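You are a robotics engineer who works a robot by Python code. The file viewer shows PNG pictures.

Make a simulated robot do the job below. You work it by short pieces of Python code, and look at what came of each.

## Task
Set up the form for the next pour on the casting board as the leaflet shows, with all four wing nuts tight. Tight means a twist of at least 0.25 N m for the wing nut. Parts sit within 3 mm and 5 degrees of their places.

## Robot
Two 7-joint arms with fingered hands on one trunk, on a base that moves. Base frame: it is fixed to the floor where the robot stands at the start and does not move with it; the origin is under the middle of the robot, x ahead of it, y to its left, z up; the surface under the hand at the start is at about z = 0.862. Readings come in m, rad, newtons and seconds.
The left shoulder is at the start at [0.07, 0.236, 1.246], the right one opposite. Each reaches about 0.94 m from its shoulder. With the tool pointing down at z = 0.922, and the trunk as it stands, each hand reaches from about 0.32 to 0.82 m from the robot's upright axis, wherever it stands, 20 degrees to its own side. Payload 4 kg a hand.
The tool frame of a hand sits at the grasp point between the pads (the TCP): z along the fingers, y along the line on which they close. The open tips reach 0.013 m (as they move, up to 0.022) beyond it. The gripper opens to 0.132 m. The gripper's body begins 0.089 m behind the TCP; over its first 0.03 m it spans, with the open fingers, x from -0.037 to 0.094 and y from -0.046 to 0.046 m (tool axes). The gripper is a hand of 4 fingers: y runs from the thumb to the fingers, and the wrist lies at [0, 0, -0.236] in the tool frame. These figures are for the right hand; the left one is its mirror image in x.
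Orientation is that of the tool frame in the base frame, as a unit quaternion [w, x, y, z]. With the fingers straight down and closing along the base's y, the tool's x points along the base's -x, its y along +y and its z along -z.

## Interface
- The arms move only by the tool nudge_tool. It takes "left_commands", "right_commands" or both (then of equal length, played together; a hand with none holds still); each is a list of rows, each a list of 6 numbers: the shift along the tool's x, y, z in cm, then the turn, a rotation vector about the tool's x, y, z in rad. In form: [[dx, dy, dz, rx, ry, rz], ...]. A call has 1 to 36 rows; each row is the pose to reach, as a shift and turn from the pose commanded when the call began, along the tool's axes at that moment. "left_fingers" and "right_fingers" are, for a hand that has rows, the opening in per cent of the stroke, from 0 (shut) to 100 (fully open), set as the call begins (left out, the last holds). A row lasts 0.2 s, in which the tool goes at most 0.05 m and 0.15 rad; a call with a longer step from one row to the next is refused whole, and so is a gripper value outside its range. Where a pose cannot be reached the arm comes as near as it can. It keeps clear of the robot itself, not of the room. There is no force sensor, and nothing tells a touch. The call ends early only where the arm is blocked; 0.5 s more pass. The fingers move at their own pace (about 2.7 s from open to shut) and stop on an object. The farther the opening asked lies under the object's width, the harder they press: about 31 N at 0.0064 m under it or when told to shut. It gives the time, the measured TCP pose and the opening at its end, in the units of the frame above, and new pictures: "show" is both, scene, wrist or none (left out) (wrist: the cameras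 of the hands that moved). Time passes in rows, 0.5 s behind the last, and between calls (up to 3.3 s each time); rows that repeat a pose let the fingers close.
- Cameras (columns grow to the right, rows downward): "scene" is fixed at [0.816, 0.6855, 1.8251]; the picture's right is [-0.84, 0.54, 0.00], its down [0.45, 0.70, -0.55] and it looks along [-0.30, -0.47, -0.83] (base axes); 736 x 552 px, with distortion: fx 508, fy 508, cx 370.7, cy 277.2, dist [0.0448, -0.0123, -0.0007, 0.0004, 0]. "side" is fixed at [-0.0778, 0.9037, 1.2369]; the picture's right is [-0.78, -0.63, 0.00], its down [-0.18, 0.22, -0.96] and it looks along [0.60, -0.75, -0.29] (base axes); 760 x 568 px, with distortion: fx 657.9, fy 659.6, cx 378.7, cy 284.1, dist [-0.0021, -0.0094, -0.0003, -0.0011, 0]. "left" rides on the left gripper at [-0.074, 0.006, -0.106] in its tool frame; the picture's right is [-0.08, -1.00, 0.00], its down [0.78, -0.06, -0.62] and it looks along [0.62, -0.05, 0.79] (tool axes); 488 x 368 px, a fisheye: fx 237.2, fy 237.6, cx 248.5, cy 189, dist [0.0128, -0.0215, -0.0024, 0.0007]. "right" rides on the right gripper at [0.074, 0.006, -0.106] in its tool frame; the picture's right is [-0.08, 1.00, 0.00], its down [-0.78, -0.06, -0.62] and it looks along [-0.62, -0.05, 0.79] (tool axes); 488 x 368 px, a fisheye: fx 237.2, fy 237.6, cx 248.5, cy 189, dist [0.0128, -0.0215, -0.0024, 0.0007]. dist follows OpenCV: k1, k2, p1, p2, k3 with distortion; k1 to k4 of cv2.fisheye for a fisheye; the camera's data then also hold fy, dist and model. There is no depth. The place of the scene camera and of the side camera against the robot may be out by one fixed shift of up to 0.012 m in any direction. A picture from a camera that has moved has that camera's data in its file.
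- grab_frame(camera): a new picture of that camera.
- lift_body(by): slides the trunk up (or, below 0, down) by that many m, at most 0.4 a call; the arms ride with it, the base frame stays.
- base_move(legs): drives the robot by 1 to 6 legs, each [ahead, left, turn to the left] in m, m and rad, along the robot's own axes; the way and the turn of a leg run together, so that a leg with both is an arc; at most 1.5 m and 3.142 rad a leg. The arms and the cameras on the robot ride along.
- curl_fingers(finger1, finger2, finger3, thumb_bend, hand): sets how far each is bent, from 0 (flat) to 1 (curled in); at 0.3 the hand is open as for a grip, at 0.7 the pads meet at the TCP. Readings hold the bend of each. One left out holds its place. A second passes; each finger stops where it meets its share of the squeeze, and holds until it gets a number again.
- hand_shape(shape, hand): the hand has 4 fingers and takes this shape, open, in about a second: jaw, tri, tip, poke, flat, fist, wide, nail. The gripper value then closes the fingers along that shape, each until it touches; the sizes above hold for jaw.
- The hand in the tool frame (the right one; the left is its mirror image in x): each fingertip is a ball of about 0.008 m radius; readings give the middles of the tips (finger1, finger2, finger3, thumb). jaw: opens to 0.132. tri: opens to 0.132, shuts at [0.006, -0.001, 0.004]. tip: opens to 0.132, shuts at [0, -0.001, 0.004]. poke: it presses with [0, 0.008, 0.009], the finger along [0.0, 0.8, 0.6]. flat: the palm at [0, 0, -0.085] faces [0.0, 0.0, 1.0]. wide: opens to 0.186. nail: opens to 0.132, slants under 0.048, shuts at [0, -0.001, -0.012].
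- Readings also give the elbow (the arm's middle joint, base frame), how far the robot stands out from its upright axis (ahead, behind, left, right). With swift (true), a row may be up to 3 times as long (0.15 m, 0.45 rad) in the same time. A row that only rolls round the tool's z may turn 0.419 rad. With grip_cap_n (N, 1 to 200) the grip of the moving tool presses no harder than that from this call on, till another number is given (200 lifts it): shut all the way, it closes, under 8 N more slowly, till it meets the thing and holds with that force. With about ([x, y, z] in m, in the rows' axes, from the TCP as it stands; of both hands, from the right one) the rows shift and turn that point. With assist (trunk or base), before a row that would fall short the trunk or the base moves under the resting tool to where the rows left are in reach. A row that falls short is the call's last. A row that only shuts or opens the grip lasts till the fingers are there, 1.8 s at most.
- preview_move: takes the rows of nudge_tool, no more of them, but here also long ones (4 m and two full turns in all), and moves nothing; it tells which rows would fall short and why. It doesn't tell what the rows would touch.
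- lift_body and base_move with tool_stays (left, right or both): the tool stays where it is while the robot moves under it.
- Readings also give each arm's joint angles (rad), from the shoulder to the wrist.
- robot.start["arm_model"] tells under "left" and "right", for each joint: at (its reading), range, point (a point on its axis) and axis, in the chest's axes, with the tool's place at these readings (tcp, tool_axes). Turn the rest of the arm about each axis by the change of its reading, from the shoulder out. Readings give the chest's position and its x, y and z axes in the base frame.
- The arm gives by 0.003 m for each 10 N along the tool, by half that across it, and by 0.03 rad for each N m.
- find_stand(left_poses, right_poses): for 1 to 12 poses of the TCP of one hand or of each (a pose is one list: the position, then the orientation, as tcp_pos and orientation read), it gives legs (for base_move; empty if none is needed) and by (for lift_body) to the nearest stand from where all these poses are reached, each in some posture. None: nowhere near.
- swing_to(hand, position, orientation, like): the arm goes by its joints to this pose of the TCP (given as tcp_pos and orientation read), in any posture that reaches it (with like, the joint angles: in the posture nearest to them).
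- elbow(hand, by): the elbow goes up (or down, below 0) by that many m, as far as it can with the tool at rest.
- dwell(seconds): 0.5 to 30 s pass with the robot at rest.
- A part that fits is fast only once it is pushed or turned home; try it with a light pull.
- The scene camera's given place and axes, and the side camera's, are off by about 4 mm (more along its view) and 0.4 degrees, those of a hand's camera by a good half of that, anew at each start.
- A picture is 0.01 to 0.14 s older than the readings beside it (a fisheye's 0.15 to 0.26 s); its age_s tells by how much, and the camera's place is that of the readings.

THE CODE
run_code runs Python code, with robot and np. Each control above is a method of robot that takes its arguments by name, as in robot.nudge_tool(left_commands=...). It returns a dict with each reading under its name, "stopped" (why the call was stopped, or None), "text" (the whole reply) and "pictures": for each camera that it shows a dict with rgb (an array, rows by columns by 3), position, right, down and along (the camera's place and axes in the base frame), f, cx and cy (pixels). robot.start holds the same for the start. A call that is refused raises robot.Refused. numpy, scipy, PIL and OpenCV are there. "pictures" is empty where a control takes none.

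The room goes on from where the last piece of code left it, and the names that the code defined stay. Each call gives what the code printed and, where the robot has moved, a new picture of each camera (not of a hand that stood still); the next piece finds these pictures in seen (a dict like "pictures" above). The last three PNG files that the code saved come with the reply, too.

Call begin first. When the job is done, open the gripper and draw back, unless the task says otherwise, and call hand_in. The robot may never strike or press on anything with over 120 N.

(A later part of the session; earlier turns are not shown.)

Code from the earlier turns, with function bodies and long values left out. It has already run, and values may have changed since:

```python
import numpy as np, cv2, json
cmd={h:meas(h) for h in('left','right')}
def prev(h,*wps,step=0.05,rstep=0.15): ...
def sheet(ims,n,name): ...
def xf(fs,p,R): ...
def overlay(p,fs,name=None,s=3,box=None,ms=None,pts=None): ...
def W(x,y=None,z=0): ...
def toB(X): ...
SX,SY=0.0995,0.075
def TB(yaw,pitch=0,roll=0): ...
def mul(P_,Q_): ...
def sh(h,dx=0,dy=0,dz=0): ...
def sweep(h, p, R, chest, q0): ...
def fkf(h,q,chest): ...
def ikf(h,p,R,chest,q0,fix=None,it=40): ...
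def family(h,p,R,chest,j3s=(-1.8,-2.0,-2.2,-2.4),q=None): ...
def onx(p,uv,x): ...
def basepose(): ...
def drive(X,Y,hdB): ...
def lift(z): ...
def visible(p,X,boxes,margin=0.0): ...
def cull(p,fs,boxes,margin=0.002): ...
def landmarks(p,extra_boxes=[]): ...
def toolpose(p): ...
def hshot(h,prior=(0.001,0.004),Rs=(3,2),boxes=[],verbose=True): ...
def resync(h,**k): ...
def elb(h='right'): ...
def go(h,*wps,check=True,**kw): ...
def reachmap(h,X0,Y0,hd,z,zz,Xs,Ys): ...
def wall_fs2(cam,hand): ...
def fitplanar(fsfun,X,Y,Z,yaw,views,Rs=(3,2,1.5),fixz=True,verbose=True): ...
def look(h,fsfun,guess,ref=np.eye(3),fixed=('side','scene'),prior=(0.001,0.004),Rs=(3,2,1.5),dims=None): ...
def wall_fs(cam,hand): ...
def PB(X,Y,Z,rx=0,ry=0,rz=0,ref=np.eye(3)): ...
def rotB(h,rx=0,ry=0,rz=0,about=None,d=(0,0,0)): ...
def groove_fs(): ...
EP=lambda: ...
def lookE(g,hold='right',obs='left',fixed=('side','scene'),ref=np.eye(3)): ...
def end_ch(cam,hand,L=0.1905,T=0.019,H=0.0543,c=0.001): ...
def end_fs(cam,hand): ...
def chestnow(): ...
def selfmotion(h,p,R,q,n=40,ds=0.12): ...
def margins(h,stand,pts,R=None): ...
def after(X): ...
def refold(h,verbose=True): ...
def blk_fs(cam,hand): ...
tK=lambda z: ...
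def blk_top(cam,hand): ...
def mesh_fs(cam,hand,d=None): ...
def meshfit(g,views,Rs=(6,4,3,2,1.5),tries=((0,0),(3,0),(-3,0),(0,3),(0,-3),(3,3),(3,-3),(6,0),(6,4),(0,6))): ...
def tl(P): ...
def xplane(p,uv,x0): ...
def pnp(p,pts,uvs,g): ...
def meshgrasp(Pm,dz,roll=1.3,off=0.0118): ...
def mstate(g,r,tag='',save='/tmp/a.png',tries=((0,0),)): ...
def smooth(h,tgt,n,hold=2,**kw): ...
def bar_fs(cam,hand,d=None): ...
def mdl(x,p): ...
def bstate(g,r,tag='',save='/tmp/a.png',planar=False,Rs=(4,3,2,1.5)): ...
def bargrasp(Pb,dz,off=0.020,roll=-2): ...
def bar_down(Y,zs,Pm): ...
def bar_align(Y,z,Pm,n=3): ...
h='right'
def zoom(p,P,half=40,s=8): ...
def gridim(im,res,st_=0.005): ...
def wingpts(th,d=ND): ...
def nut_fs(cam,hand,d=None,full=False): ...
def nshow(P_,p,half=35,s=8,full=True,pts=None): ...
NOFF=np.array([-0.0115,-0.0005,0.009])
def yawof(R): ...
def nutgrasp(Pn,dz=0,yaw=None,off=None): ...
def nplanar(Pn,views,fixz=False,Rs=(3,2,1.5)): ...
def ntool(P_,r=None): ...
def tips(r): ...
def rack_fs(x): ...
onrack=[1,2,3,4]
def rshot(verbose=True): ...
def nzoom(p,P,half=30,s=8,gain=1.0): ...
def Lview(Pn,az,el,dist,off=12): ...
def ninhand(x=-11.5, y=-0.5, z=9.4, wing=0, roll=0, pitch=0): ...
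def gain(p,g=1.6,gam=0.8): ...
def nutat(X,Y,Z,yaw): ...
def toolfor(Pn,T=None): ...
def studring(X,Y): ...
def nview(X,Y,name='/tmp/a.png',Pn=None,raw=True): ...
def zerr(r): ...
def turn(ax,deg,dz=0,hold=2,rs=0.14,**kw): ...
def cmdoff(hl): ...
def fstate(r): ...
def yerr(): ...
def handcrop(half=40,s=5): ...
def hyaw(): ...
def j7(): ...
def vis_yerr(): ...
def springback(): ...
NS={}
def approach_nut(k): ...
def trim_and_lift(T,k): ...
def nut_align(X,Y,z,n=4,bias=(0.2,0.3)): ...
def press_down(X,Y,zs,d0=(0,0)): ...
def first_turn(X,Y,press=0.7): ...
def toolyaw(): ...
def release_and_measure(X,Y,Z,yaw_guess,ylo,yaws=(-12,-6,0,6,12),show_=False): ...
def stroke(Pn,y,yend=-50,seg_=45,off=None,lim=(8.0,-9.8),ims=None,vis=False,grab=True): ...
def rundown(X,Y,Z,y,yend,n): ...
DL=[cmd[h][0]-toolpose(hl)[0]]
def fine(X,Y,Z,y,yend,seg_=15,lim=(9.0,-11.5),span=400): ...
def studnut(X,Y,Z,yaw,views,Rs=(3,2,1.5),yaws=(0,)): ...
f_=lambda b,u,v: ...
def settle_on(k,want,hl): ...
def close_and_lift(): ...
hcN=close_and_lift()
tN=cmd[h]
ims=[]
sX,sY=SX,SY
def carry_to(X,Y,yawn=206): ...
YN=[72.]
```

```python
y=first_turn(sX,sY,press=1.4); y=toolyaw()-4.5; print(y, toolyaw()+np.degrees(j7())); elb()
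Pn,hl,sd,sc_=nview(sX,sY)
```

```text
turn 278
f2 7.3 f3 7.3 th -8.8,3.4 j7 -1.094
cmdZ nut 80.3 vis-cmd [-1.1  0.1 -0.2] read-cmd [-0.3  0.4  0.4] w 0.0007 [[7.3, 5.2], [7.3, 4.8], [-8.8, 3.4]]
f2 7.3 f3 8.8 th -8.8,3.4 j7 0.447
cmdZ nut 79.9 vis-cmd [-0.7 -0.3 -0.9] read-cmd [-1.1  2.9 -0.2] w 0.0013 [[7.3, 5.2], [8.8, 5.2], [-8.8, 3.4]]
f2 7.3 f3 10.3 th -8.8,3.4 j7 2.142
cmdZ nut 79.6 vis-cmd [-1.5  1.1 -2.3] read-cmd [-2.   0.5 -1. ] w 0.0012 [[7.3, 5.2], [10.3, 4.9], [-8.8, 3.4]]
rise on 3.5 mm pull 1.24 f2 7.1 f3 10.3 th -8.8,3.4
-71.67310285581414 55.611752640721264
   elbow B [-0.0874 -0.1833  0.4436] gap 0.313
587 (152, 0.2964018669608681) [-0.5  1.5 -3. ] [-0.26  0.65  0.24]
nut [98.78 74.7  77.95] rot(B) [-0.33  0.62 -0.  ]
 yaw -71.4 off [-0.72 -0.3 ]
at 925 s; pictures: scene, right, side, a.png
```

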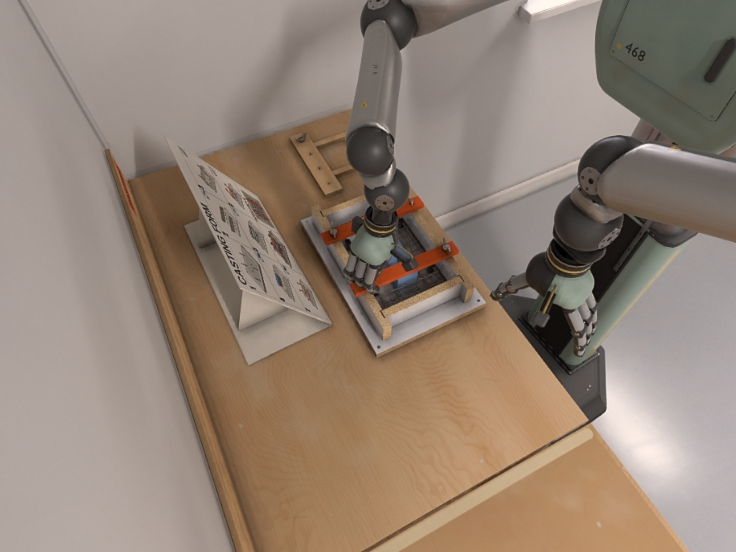

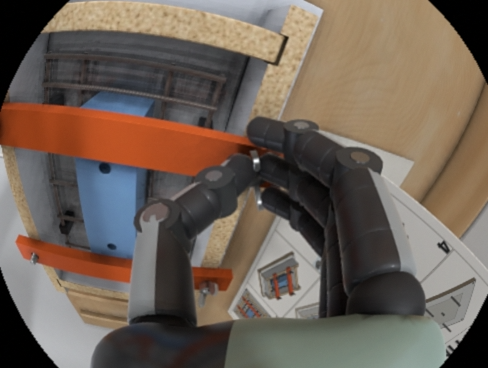

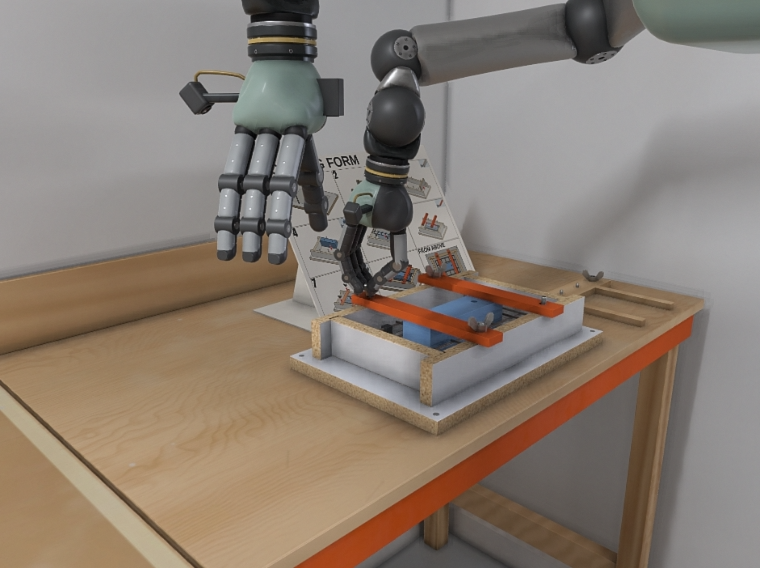

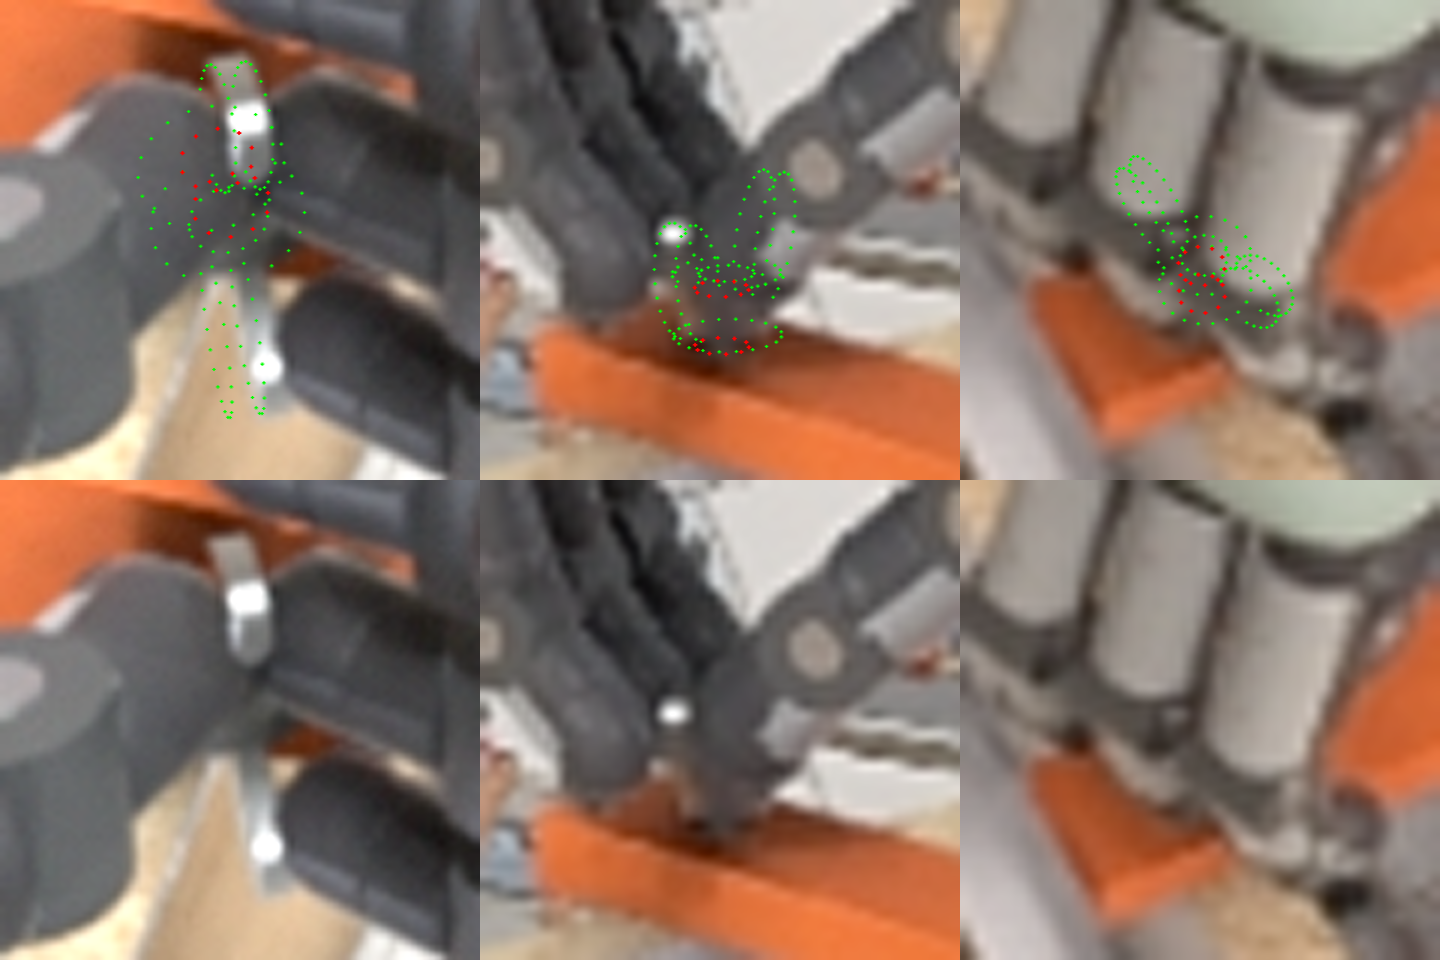

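```python
import inspect
print(sX,sY,YN,DL,toolyaw(),j7())
```

```text
0.0995 0.075 [72.0] [array([ 0.0015, -0.0002, -0.0005]), array([-0.0002,  0.0007, -0.0003]), array([ 0.0002,  0.0002, -0.0005]), array([ 0.0018,  0.001 , -0.0009]), array([ 0.0008,  0.0006, -0.0005]), array([ 0.0014,  0.    , -0.0013]), array([ 0.0005, -0.0005, -0.0005]), array([ 0.002 , -0.0003, -0.0002]), array([ 0.0015, -0.0001, -0.0006])] -67.17310285581414 2.143
at 925 s; pictures: none, as the robot has not moved
```

```python
YN=[65.]
hl=hshot(h,verbose=False)
DL=[cmd[h][0]-toolpose(hl)[0]]; DL[0][2]=-0.0008; print(DL)
Pn,y,Z,stall=rundown(sX,sY,0.0797,-66,-70,2)
print(y,Z,stall,j7())
```

```text
[array([ 0.0014, -0.0012, -0.0008])]
nut Z 77.85 yaw 112.6 score 15
 grip f2 8.6 f3 5.7 th -7.1,1.9 [ 1.3 -0.   0.4]
  67 f2 8.6 f3 5.2 th -6.3,1.7 yaw err -0.23 
  21 f2 8.6 f3 5.2 th -5.9,3.1 yaw err -0.15 
  -24 f2 8.6 f3 5.2 th -5.9,1.4 yaw err 0.18 
  -70 f2 8.6 f3 4.3 th -6.8,2.8 yaw err 0.15 
nut Z 80.18 yaw 97.0 score 33
 grip f2 10.0 f3 5.1 th -4.7,0.3 [ 1.2 -0.7  1. ]
  41 f2 10.0 f3 3.8 th -5.9,2.0 yaw err -0.0 
  -14 f2 10.0 f3 3.4 th -5.6,2.1 yaw err -0.1 
  -70 f2 10.0 f3 3.4 th -5.6,2.1 yaw err 0.15 
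-85.99999999999999 0.07957893397445275 False 2.229
at 962 s; pictures: scene, right, side, b.png
```

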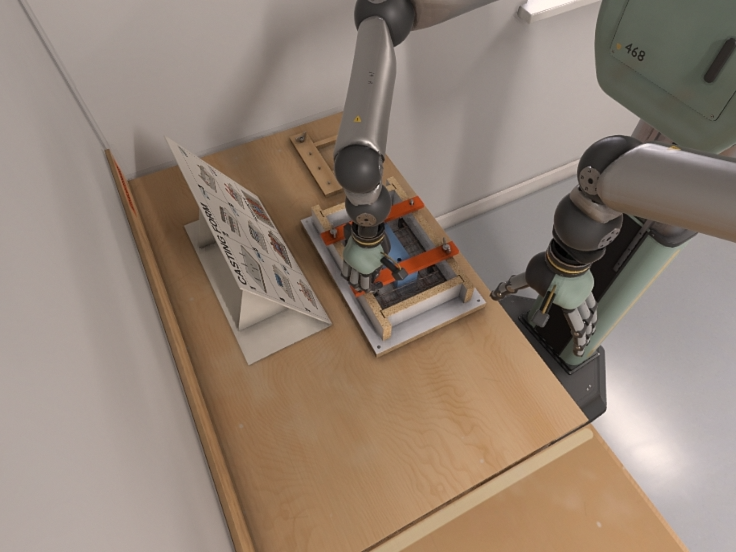

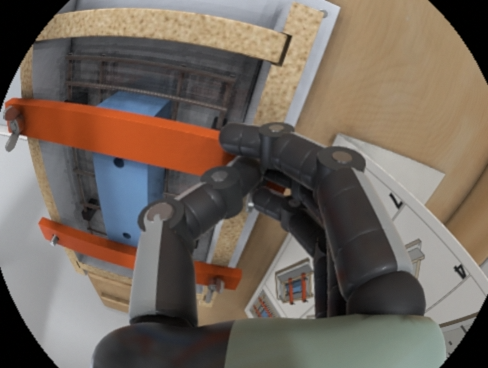

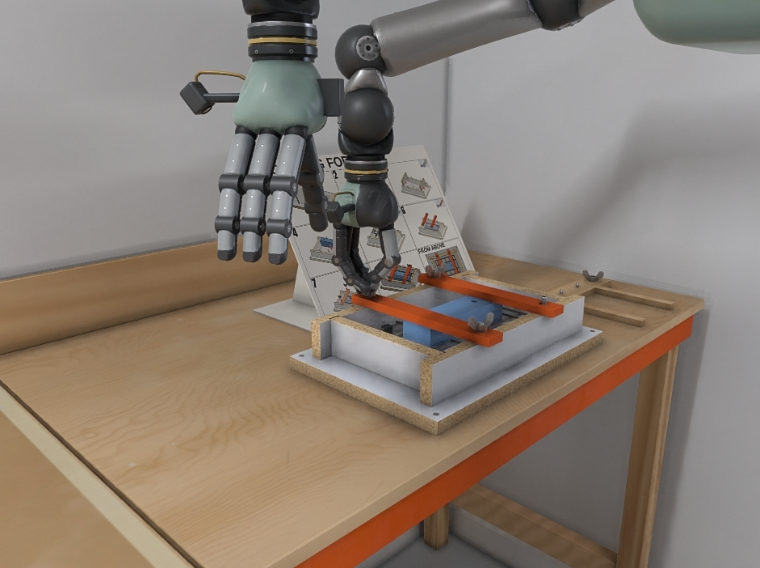

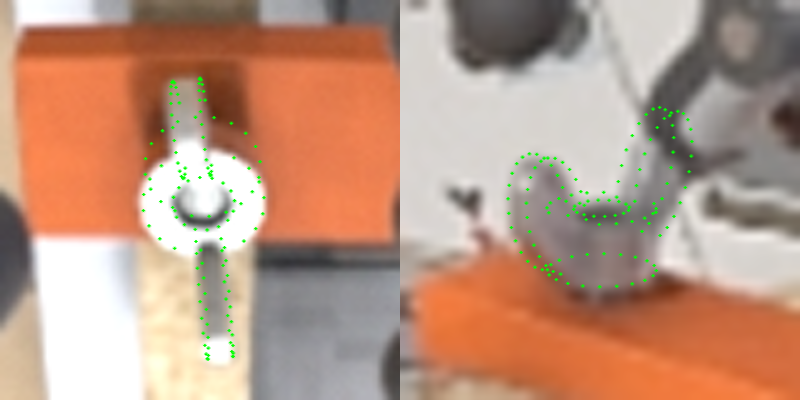

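```python
Pn,y,Z,stall=rundown(sX,sY,0.0788,y,-75,3)
print(y,Z,stall,j7())
```

```text
nut Z 79.1 yaw 92.7 score 34
 grip f2 9.4 f3 3.2 th -6.3,2.2 [ 1.  -1.1  1.1]
  37 f2 9.4 f3 3.2 th -6.3,2.2 yaw err 0.25 
  -19 f2 9.1 f3 3.0 th -6.3,2.2 yaw err -0.1 
  -75 f2 9.0 f3 3.0 th -6.3,2.2 yaw err -0.22 
nut Z 78.73 yaw 87.5 score 32
 grip f2 10.7 f3 1.9 th -6.5,0.7 [ 0.8 -1.3  1.5]
  33 f2 10.7 f3 1.9 th -6.5,0.7 yaw err 0.06 
  -21 f2 10.7 f3 2.9 th -6.5,0.7 yaw err -0.04 
  -75 f2 10.7 f3 2.9 th -6.5,2.3 yaw err 0.02 
nut Z 78.09 yaw 85.5 score 34
 grip f2 11.0 f3 6.1 th -5.3,2.6 [ 0.7 -2.4  1.6]
  32 f2 11.0 f3 4.3 th -5.3,2.6 yaw err 0.3 
  -21 f2 11.0 f3 4.3 th -5.3,2.6 yaw err 0.03 
  -75 f2 11.0 f3 4.3 th -5.3,2.6 yaw err -0.05 
-91.0 0.07749062333140726 False 2.306
at 1012 s; pictures: scene, right, side, b.png
```

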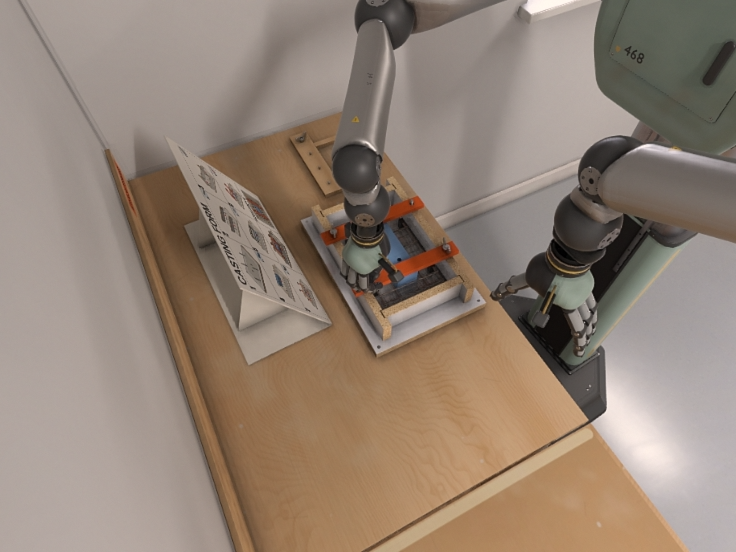

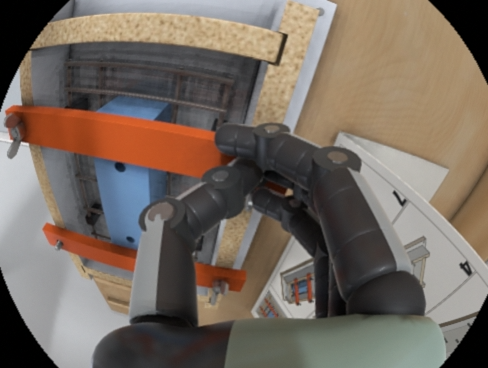

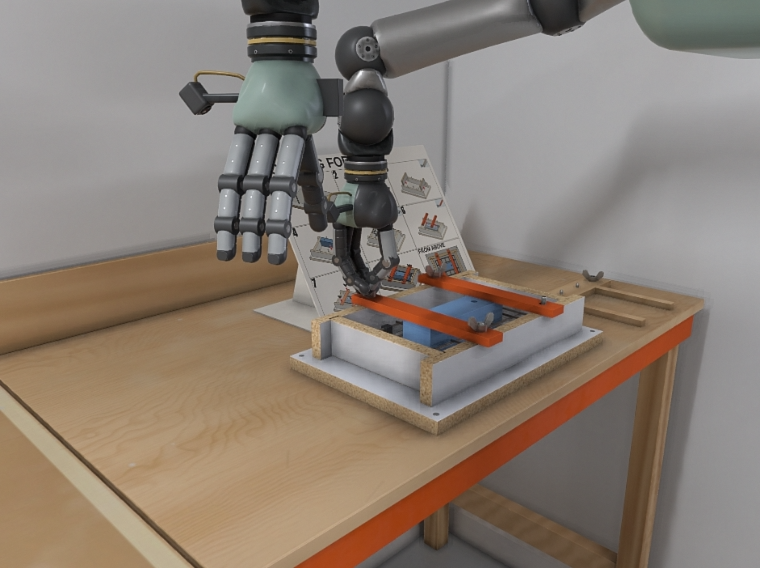

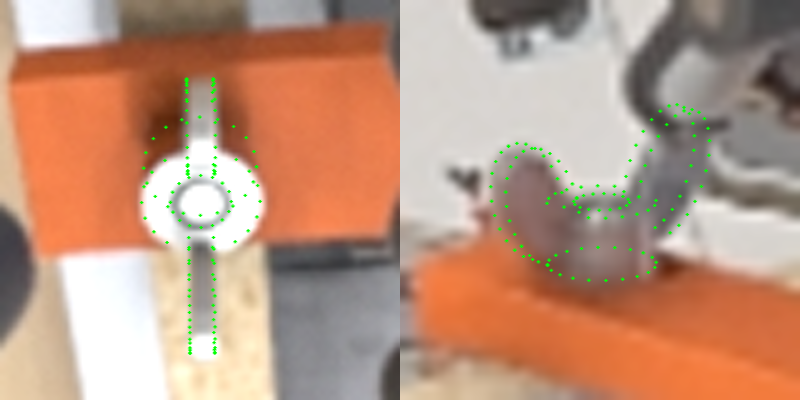

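```python
print(np.round(1000*np.array(DL),1))
Pn,y,Z,stall=fine(sX,sY,0.0770,y,-80,seg_=30)
print(y,Z,stall,j7()); print(np.round(1000*np.array(DL),1))
```

```text
[[ 1.4 -1.2 -0.8]
 [ 1.1  1.2  1.5]
 [ 1.1 -2.   2.3]
 [ 0.5 -2.4  1.6]
 [ 0.5 -2.1  0.8]
 [ 0.8 -3.2  1.9]]
nut Z 77.44 yaw 85.7 score 31
 grip f2 8.7 f3 5.7 th -5.9,1.7 [ 0.6 -2.5  1.6]
  58 f2 8.7 f3 6.1 th -5.9,1.7 yaw err -0.03 vis 0.02 [ 1.   0.6 -1.5]
  30 f2 8.7 f3 7.3 th -5.9,1.7 yaw err 0.2 vis 0.38 [ 1.7  0.7 -1.1]
  3 f2 8.7 f3 7.3 th -5.9,1.7 yaw err 0.23 vis 0.56 [ 2.  -0.3 -0.9]
  -25 f2 8.7 f3 6.3 th -5.9,1.7 yaw err 0.57 vis 1.04 [ 2.2 -1.2 -1.2]
  -52 f2 8.7 f3 6.3 th -5.9,1.7 yaw err 0.35 vis -0.28 [-2.6 -1.6 -0.1]
  -80 f2 8.7 f3 6.6 th -7.0,1.8 yaw err 0.15 vis 0.04 [-0.3  0.1 -0.1]
-80.0 0.07744263381673622 False 2.417
[[ 1.4 -1.2 -0.8]
 [ 1.1  1.2  1.5]
 [ 1.1 -2.   2.3]
 [ 0.5 -2.4  1.6]
 [ 0.5 -2.1  0.8]
 [ 0.8 -3.2  1.9]
 [ 0.7 -2.3  2.1]]
at 1032 s; pictures: scene, right, side, b.png, a.png
```

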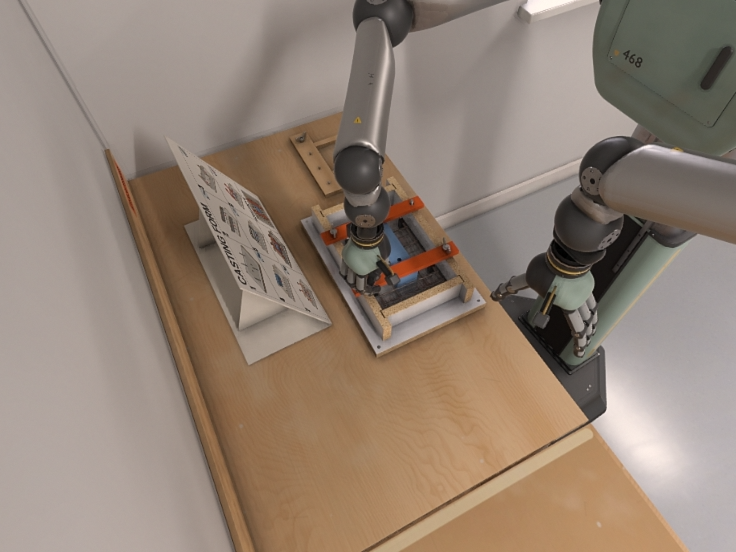

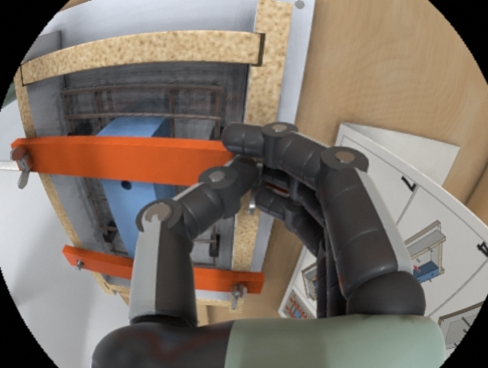

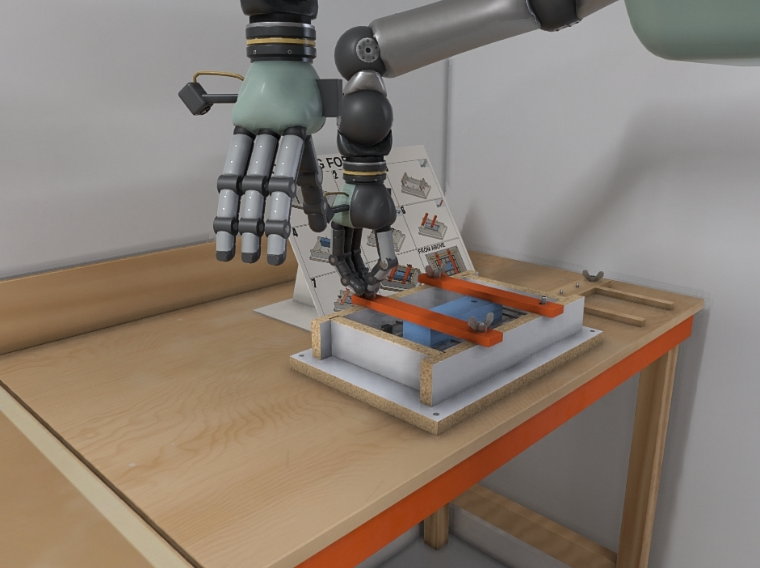

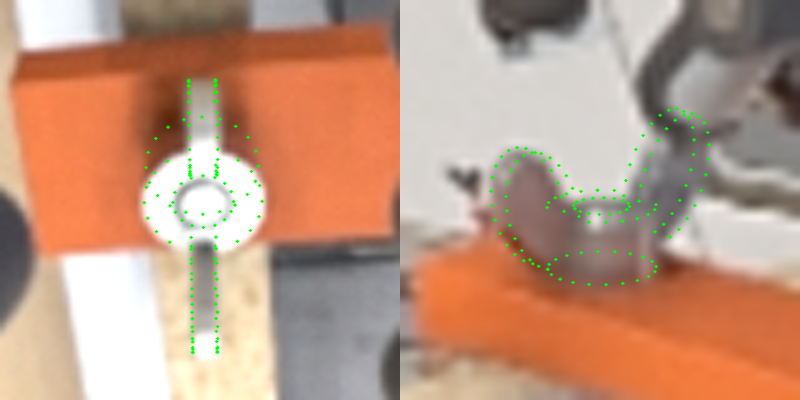

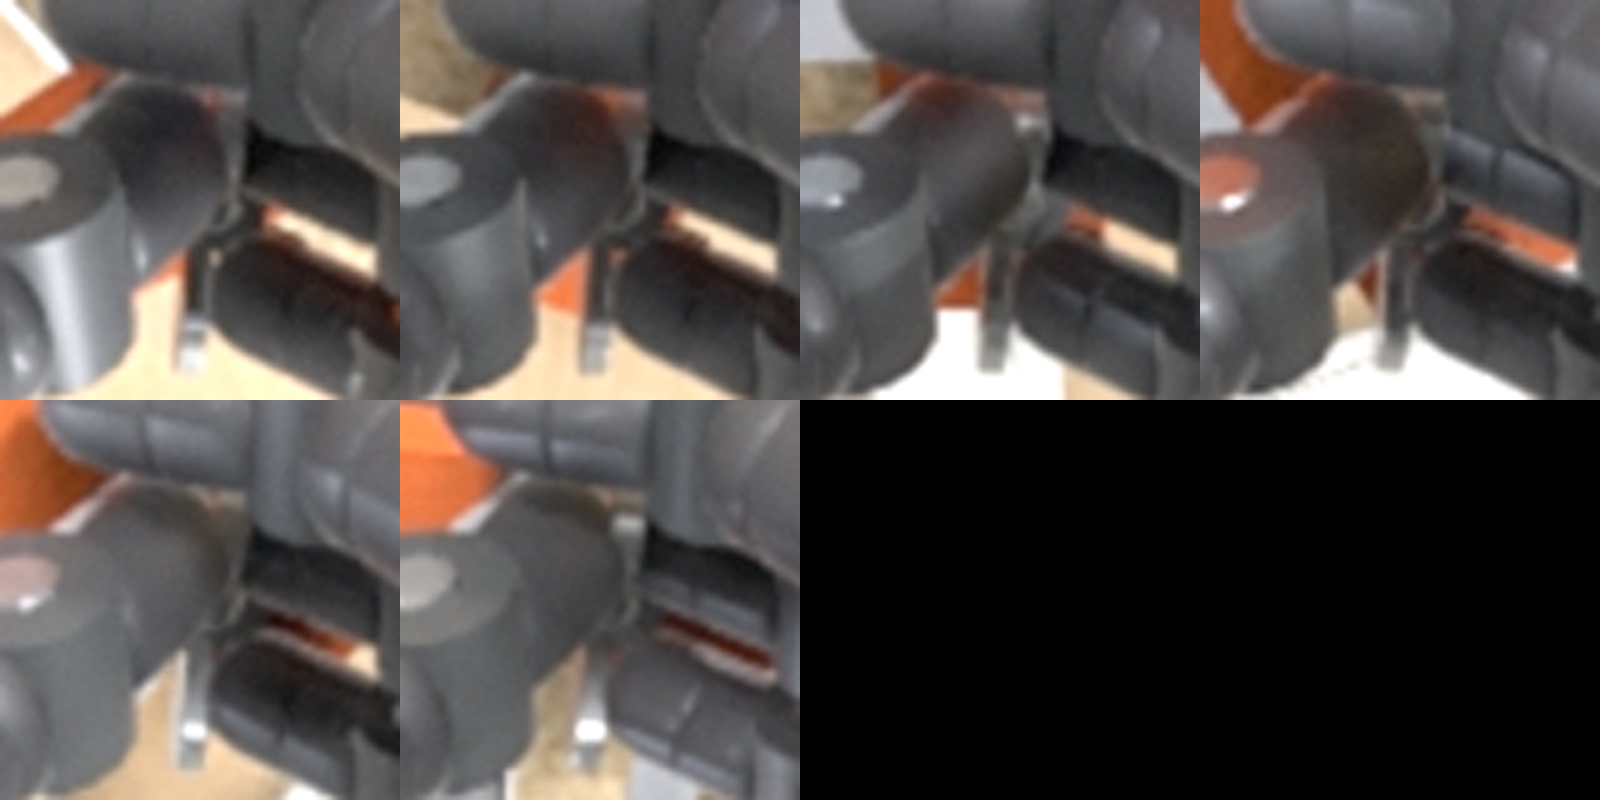

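```python
Pn,y=release_and_measure(sX,sY,0.0762,-94,35,yaws=(-8,0,8,16),show_=True)
print(np.round(1000*np.array(DL[-1]),1))
hl=hshot(h); print(hl['fit'])
```

```text
nut Z 77.03 yaw 87.7 score 31
[ 0.3 -1.7  2.3]
617 (99, 0.18760503568511191) [ 0.6  1.5 -2.3] [0.05 0.17 0.42]
(99, 0.18760503568511191)
at 1040 s; pictures: scene, right, side, b.png
```

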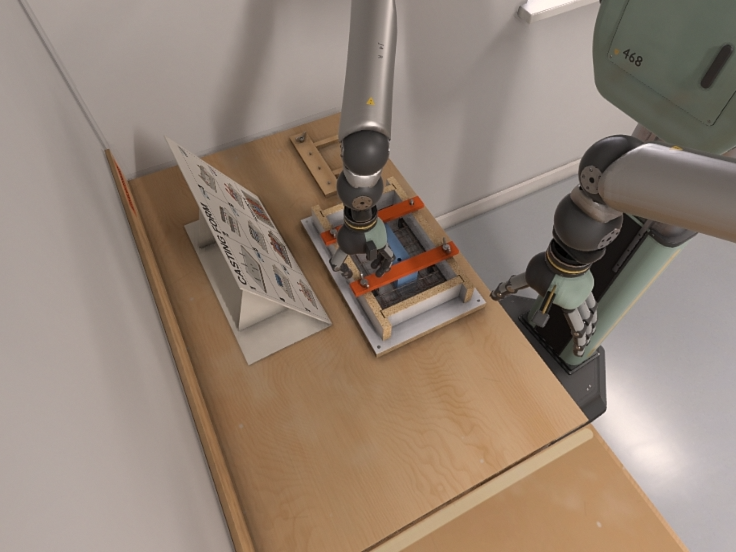

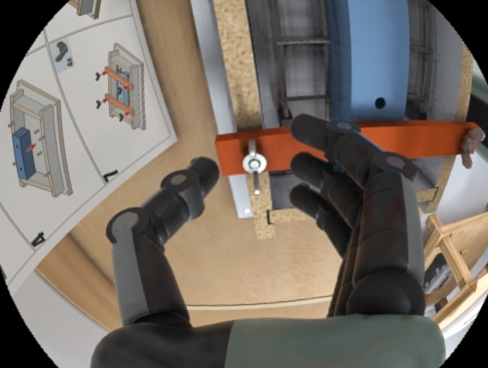

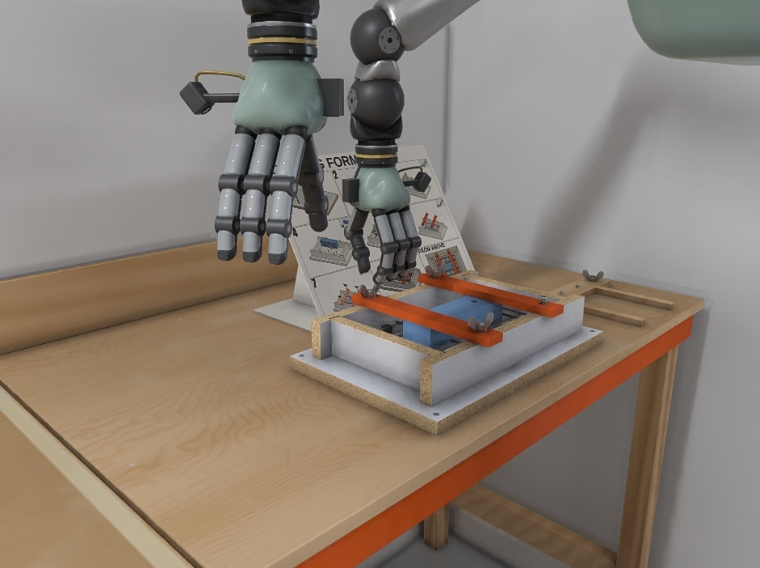

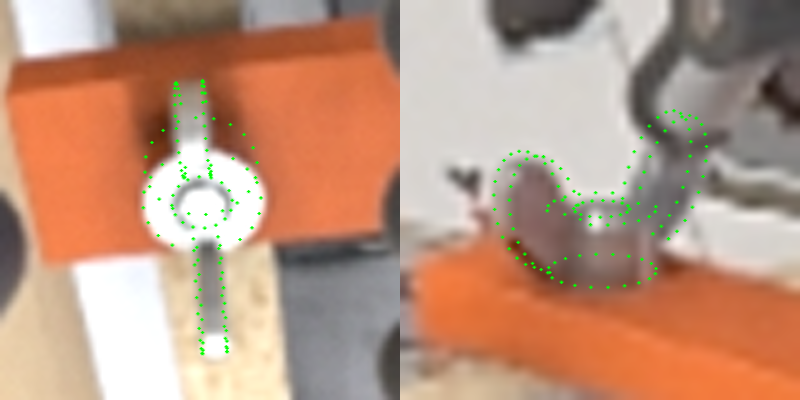

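```python
print(NOFF)
DL=[np.array([0.0009,-0.0011,0.0003])]*4
Pn=nutat(sX,sY,0.0762,y); ims=[]
y1,stall,AX=stroke(Pn,y,yend=-80,seg_=15,vis=True,lim=(9.0,-11.5),ims=ims); sheet(ims[-8:],4,'/tmp/a.png'); print(y1,stall)
```

```text
[-0.0115 -0.0005  0.009 ]
 grip f2 10.3 f3 3.0 th -5.7,2.4 [ 0.9 -1.1  0.3]
  74 f2 10.3 f3 3.0 th -5.7,2.4 yaw err 0.1 vis -0.05 [-1.3 -0.5  1.4]
  60 f2 10.3 f3 3.0 th -5.7,2.4 yaw err -0.0 vis -0.09 [-0.4 -0.3  0.6]
  46 f2 10.3 f3 3.0 th -5.7,2.4 yaw err -0.05 vis -0.02 [-0.3 -0.3  0.6]
  32 f2 10.3 f3 3.0 th -6.1,1.4 yaw err 0.03 vis 0.14 [-0.3 -0.4  0.7]
  18 f2 10.3 f3 3.0 th -6.1,1.4 yaw err 0.17 vis -0.02 [ 0.1 -0.2  0.8]
  4 f2 10.3 f3 3.0 th -6.1,1.4 yaw err 0.37 vis 0.17 [ 0.  -0.4  0.7]
  -10 f2 8.8 f3 4.0 th -6.1,1.4 yaw err 0.1 vis 0.22 [ 0.1 -0.6  0.6]
  -24 f2 8.8 f3 4.0 th -6.1,1.4 yaw err 0.41 vis 0.40 [ 0.1 -0.7  0.9]
  -38 f2 8.6 f3 5.1 th -5.8,2.7 yaw err 0.25 vis 0.54 [-0.  -0.8  0.9]
  -52 f2 8.6 f3 6.5 th -5.8,2.7 yaw err 0.53 vis 0.76 [ 0.4 -1.2  1.3]
  -66 f2 8.4 f3 7.4 th -6.6,3.7 yaw err 0.35 vis 0.85 [ 0.5 -2.1  0.9]
  -80 f2 8.4 f3 7.2 th -6.6,3.7 yaw err 0.4 vis 0.61 [ 0.1 -1.7  1.2]
-79.99999999999999 False
at 1056 s; pictures: scene, right, side, a.png
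```

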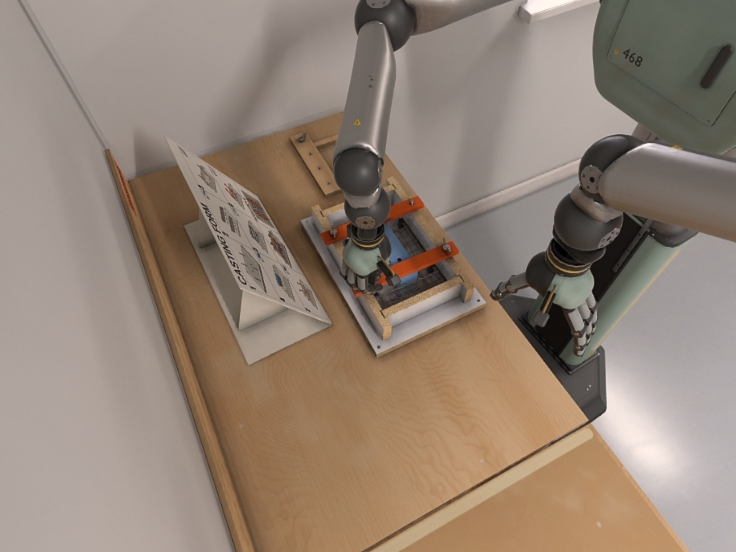

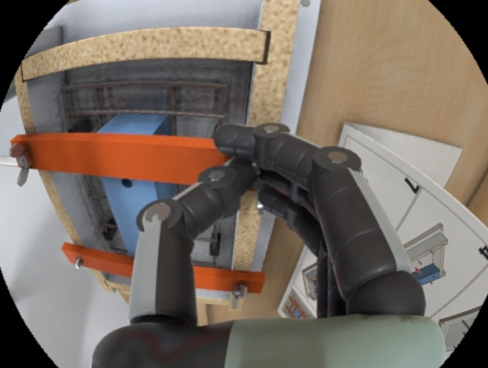

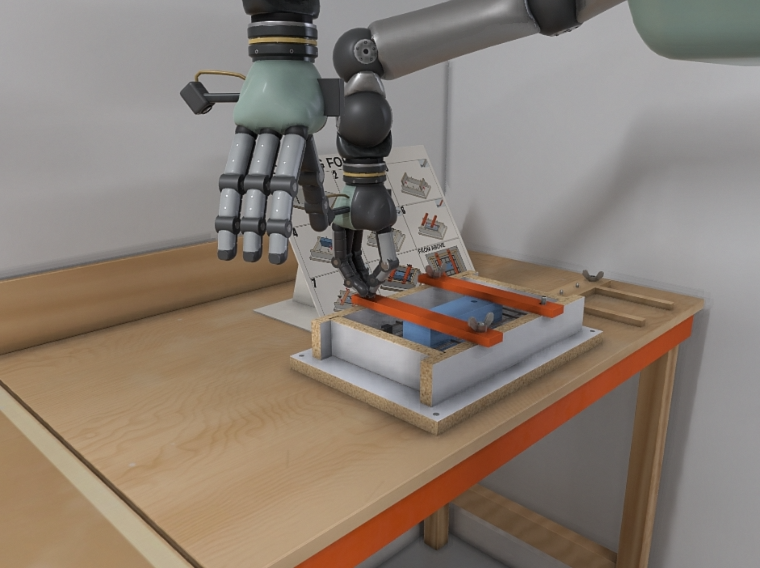

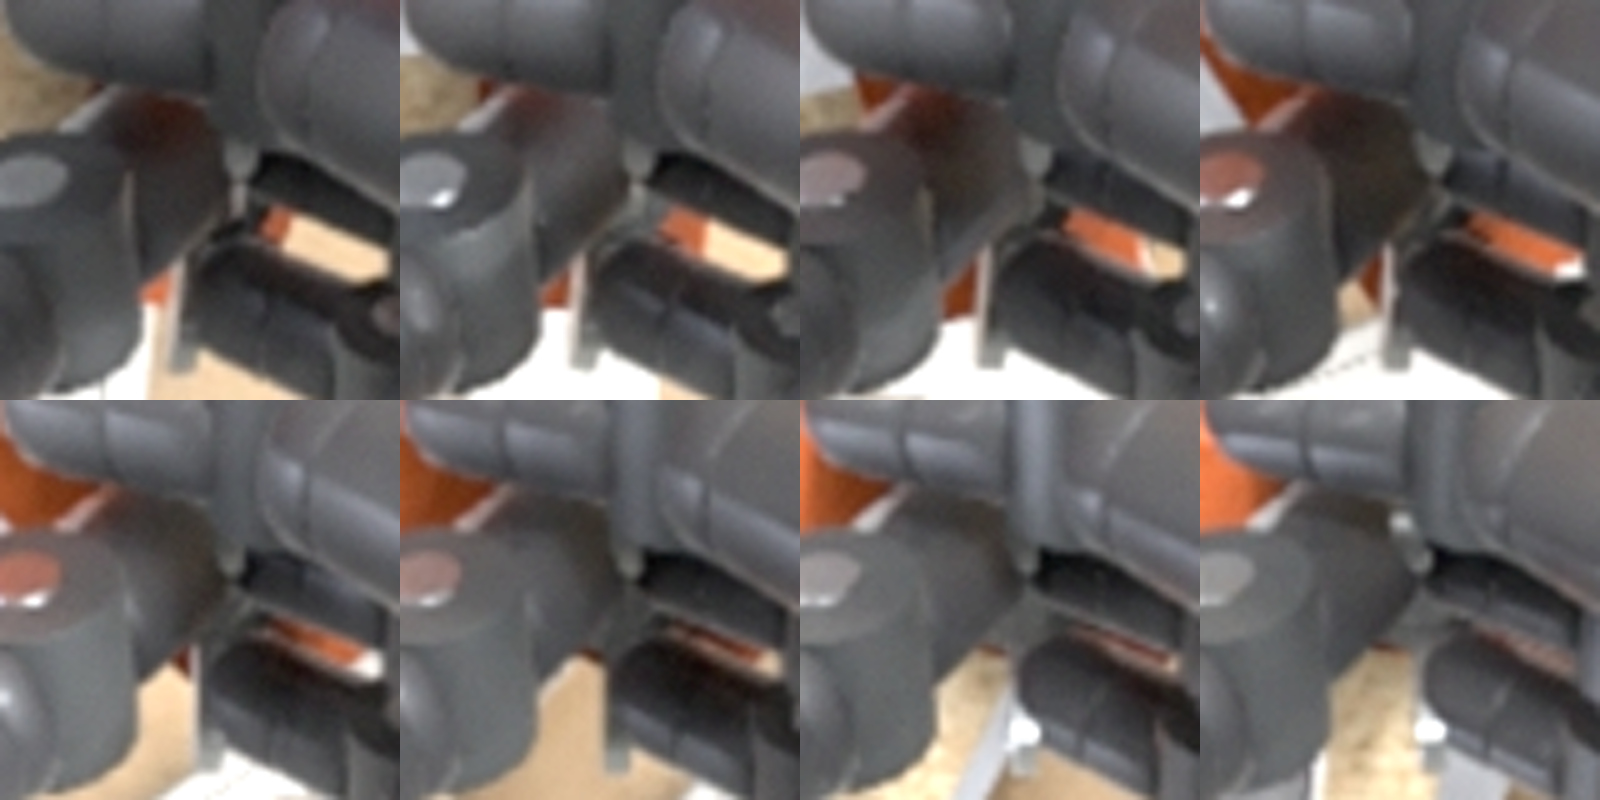

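```python
springback()
Pn,y=release_and_measure(sX,sY,0.0756,-76,35,yaws=(-8,0,8,16),show_=True)
print(np.round(1000*np.array(DL[-1]),1))
```

```text
spring-back rot [0.04 0.02 0.33] -> ~0.19 Nm shift(tool) [-0.1 -1.8  0.6] j7 2.396 2.402 read [0.08 0.09 0.57]
nut Z 76.87 yaw 104.1 score 19
[ 0.5 -3.   2. ]
at 1068 s; pictures: scene, right, side, b.png
```

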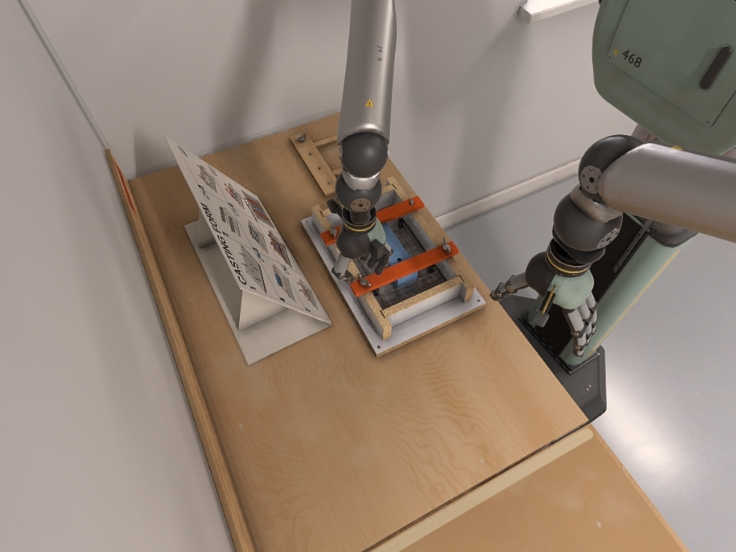

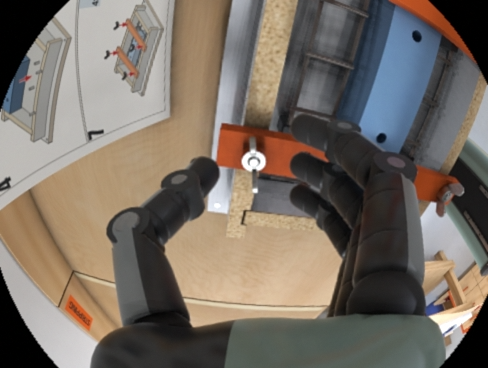

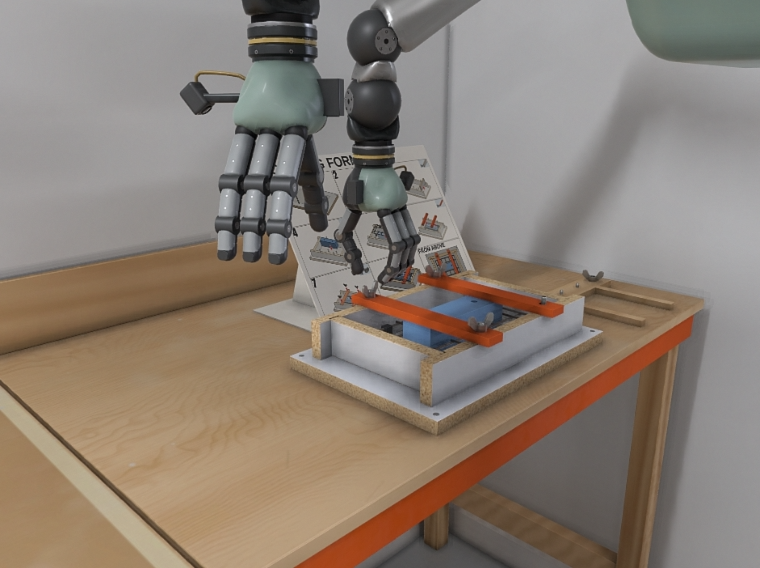

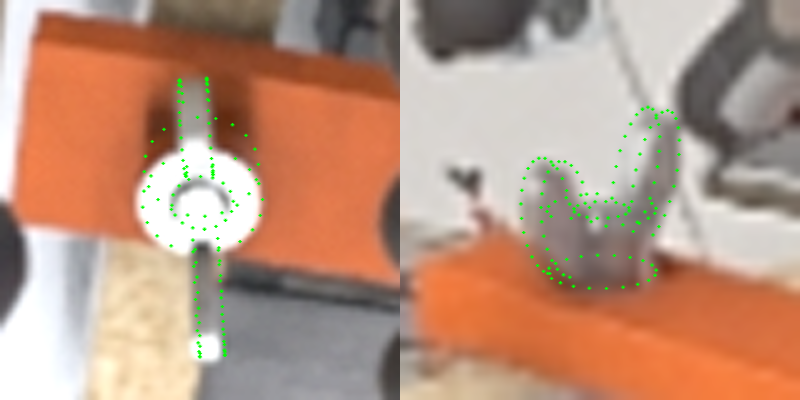

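```python
DL=[np.array([0.0009,-0.0011,0.0003])]*4
y=105.
Pn=nutat(sX,sY,0.0757,y); ims=[]
y1,stall,AX=stroke(Pn,y,yend=y-100,seg_=10,vis=True,lim=(9.5,-12),ims=ims); sheet(ims[-8:],4,'/tmp/a.png'); print(y1,stall)
```

```text
grip f2 7.5 f3 6.6 th -7.1,2.1 [ 0.9 -1.1  0.3]
  95 f2 7.5 f3 8.2 th -6.9,3.0 yaw err 0.61 vis 0.84 [-1.8 -2.2  2. ]
  85 f2 7.5 f3 7.6 th -6.9,3.0 yaw err 0.55 vis 0.68 [-1.3 -1.9  0.8]
  75 f2 7.5 f3 9.5 th -7.5,3.0 yaw err 0.57 vis 0.72 [-1.2 -2.1  0.8]
  65 f2 6.9 f3 9.5 th -7.5,3.0 yaw err 0.77 vis 0.74 [-0.6 -1.9 -0. ]
  55 f2 6.9 f3 9.7 th -7.5,3.0 yaw err 0.92 vis 0.94 [ 0.1 -1.6 -1.5]
55.0 True
at 1075 s; pictures: scene, right, side, a.png
```

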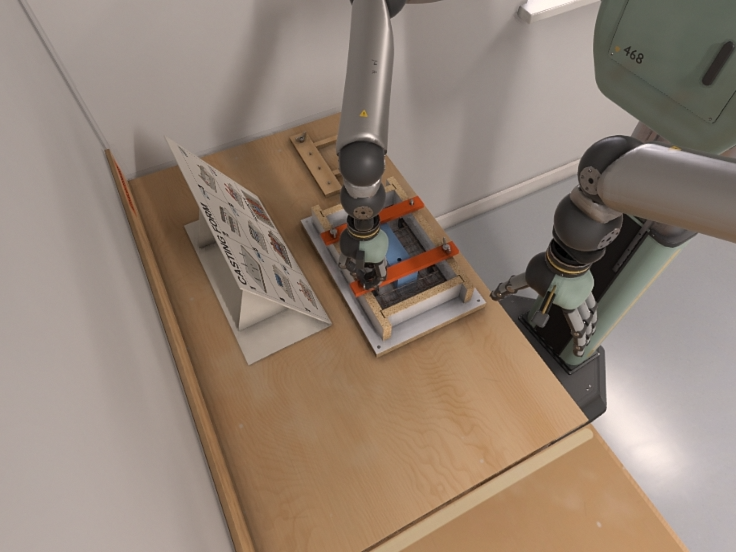

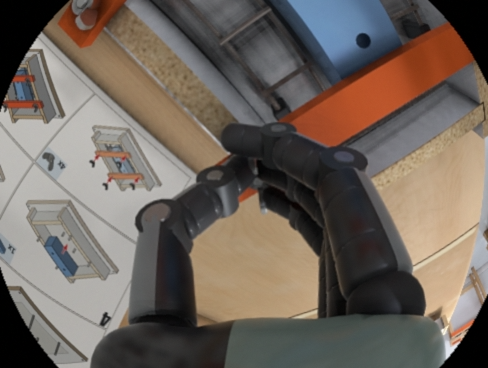

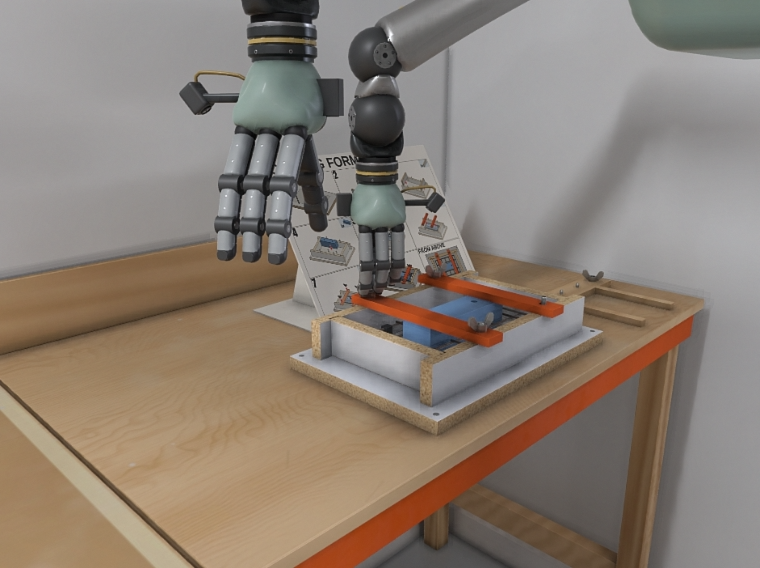

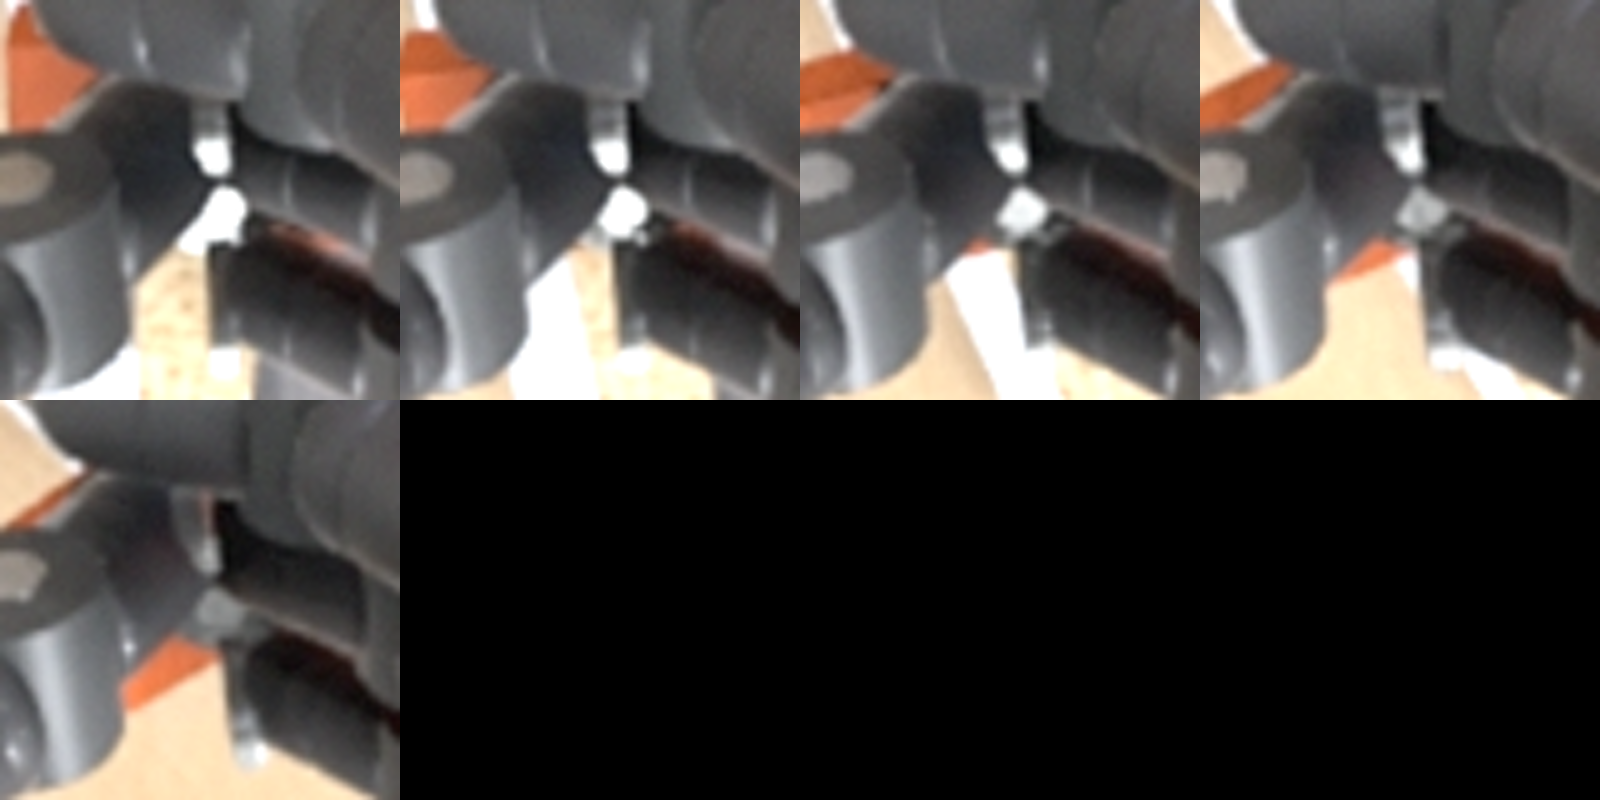

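```python
springback()
Pn,y=release_and_measure(sX,sY,0.0756,63,20,yaws=(-8,0,8),show_=True)
print(NS)
```

```text
spring-back rot [ 0.21 -0.28  0.78] -> ~0.45 Nm shift(tool) [-0.5 -2.  -0.2] j7 0.141 0.157 read [0.11 0.05 0.87]
nut Z 76.48 yaw 72.0 score 19
{(-1, 1): ((array([0.3192, 0.2244, 0.9444]), array([[ 0.2908, -0.9568,  0.    ],
       [ 0.9568,  0.2908,  0.    ],
       [ 0.    ,  0.    ,  1.    ]])), np.float64(78.71024982137541)), (1, -1): ((array([0.5026, 0.0556, 0.9435]), array([[ 0.3279, -0.9447,  0.    ],
       [ 0.9447,  0.3279,  0.    ],
       [ 0.    ,  0.    ,  1.    ]])), np.float64(76.46943987858012))}
at 1081 s; pictures: scene, right, side, b.png
```

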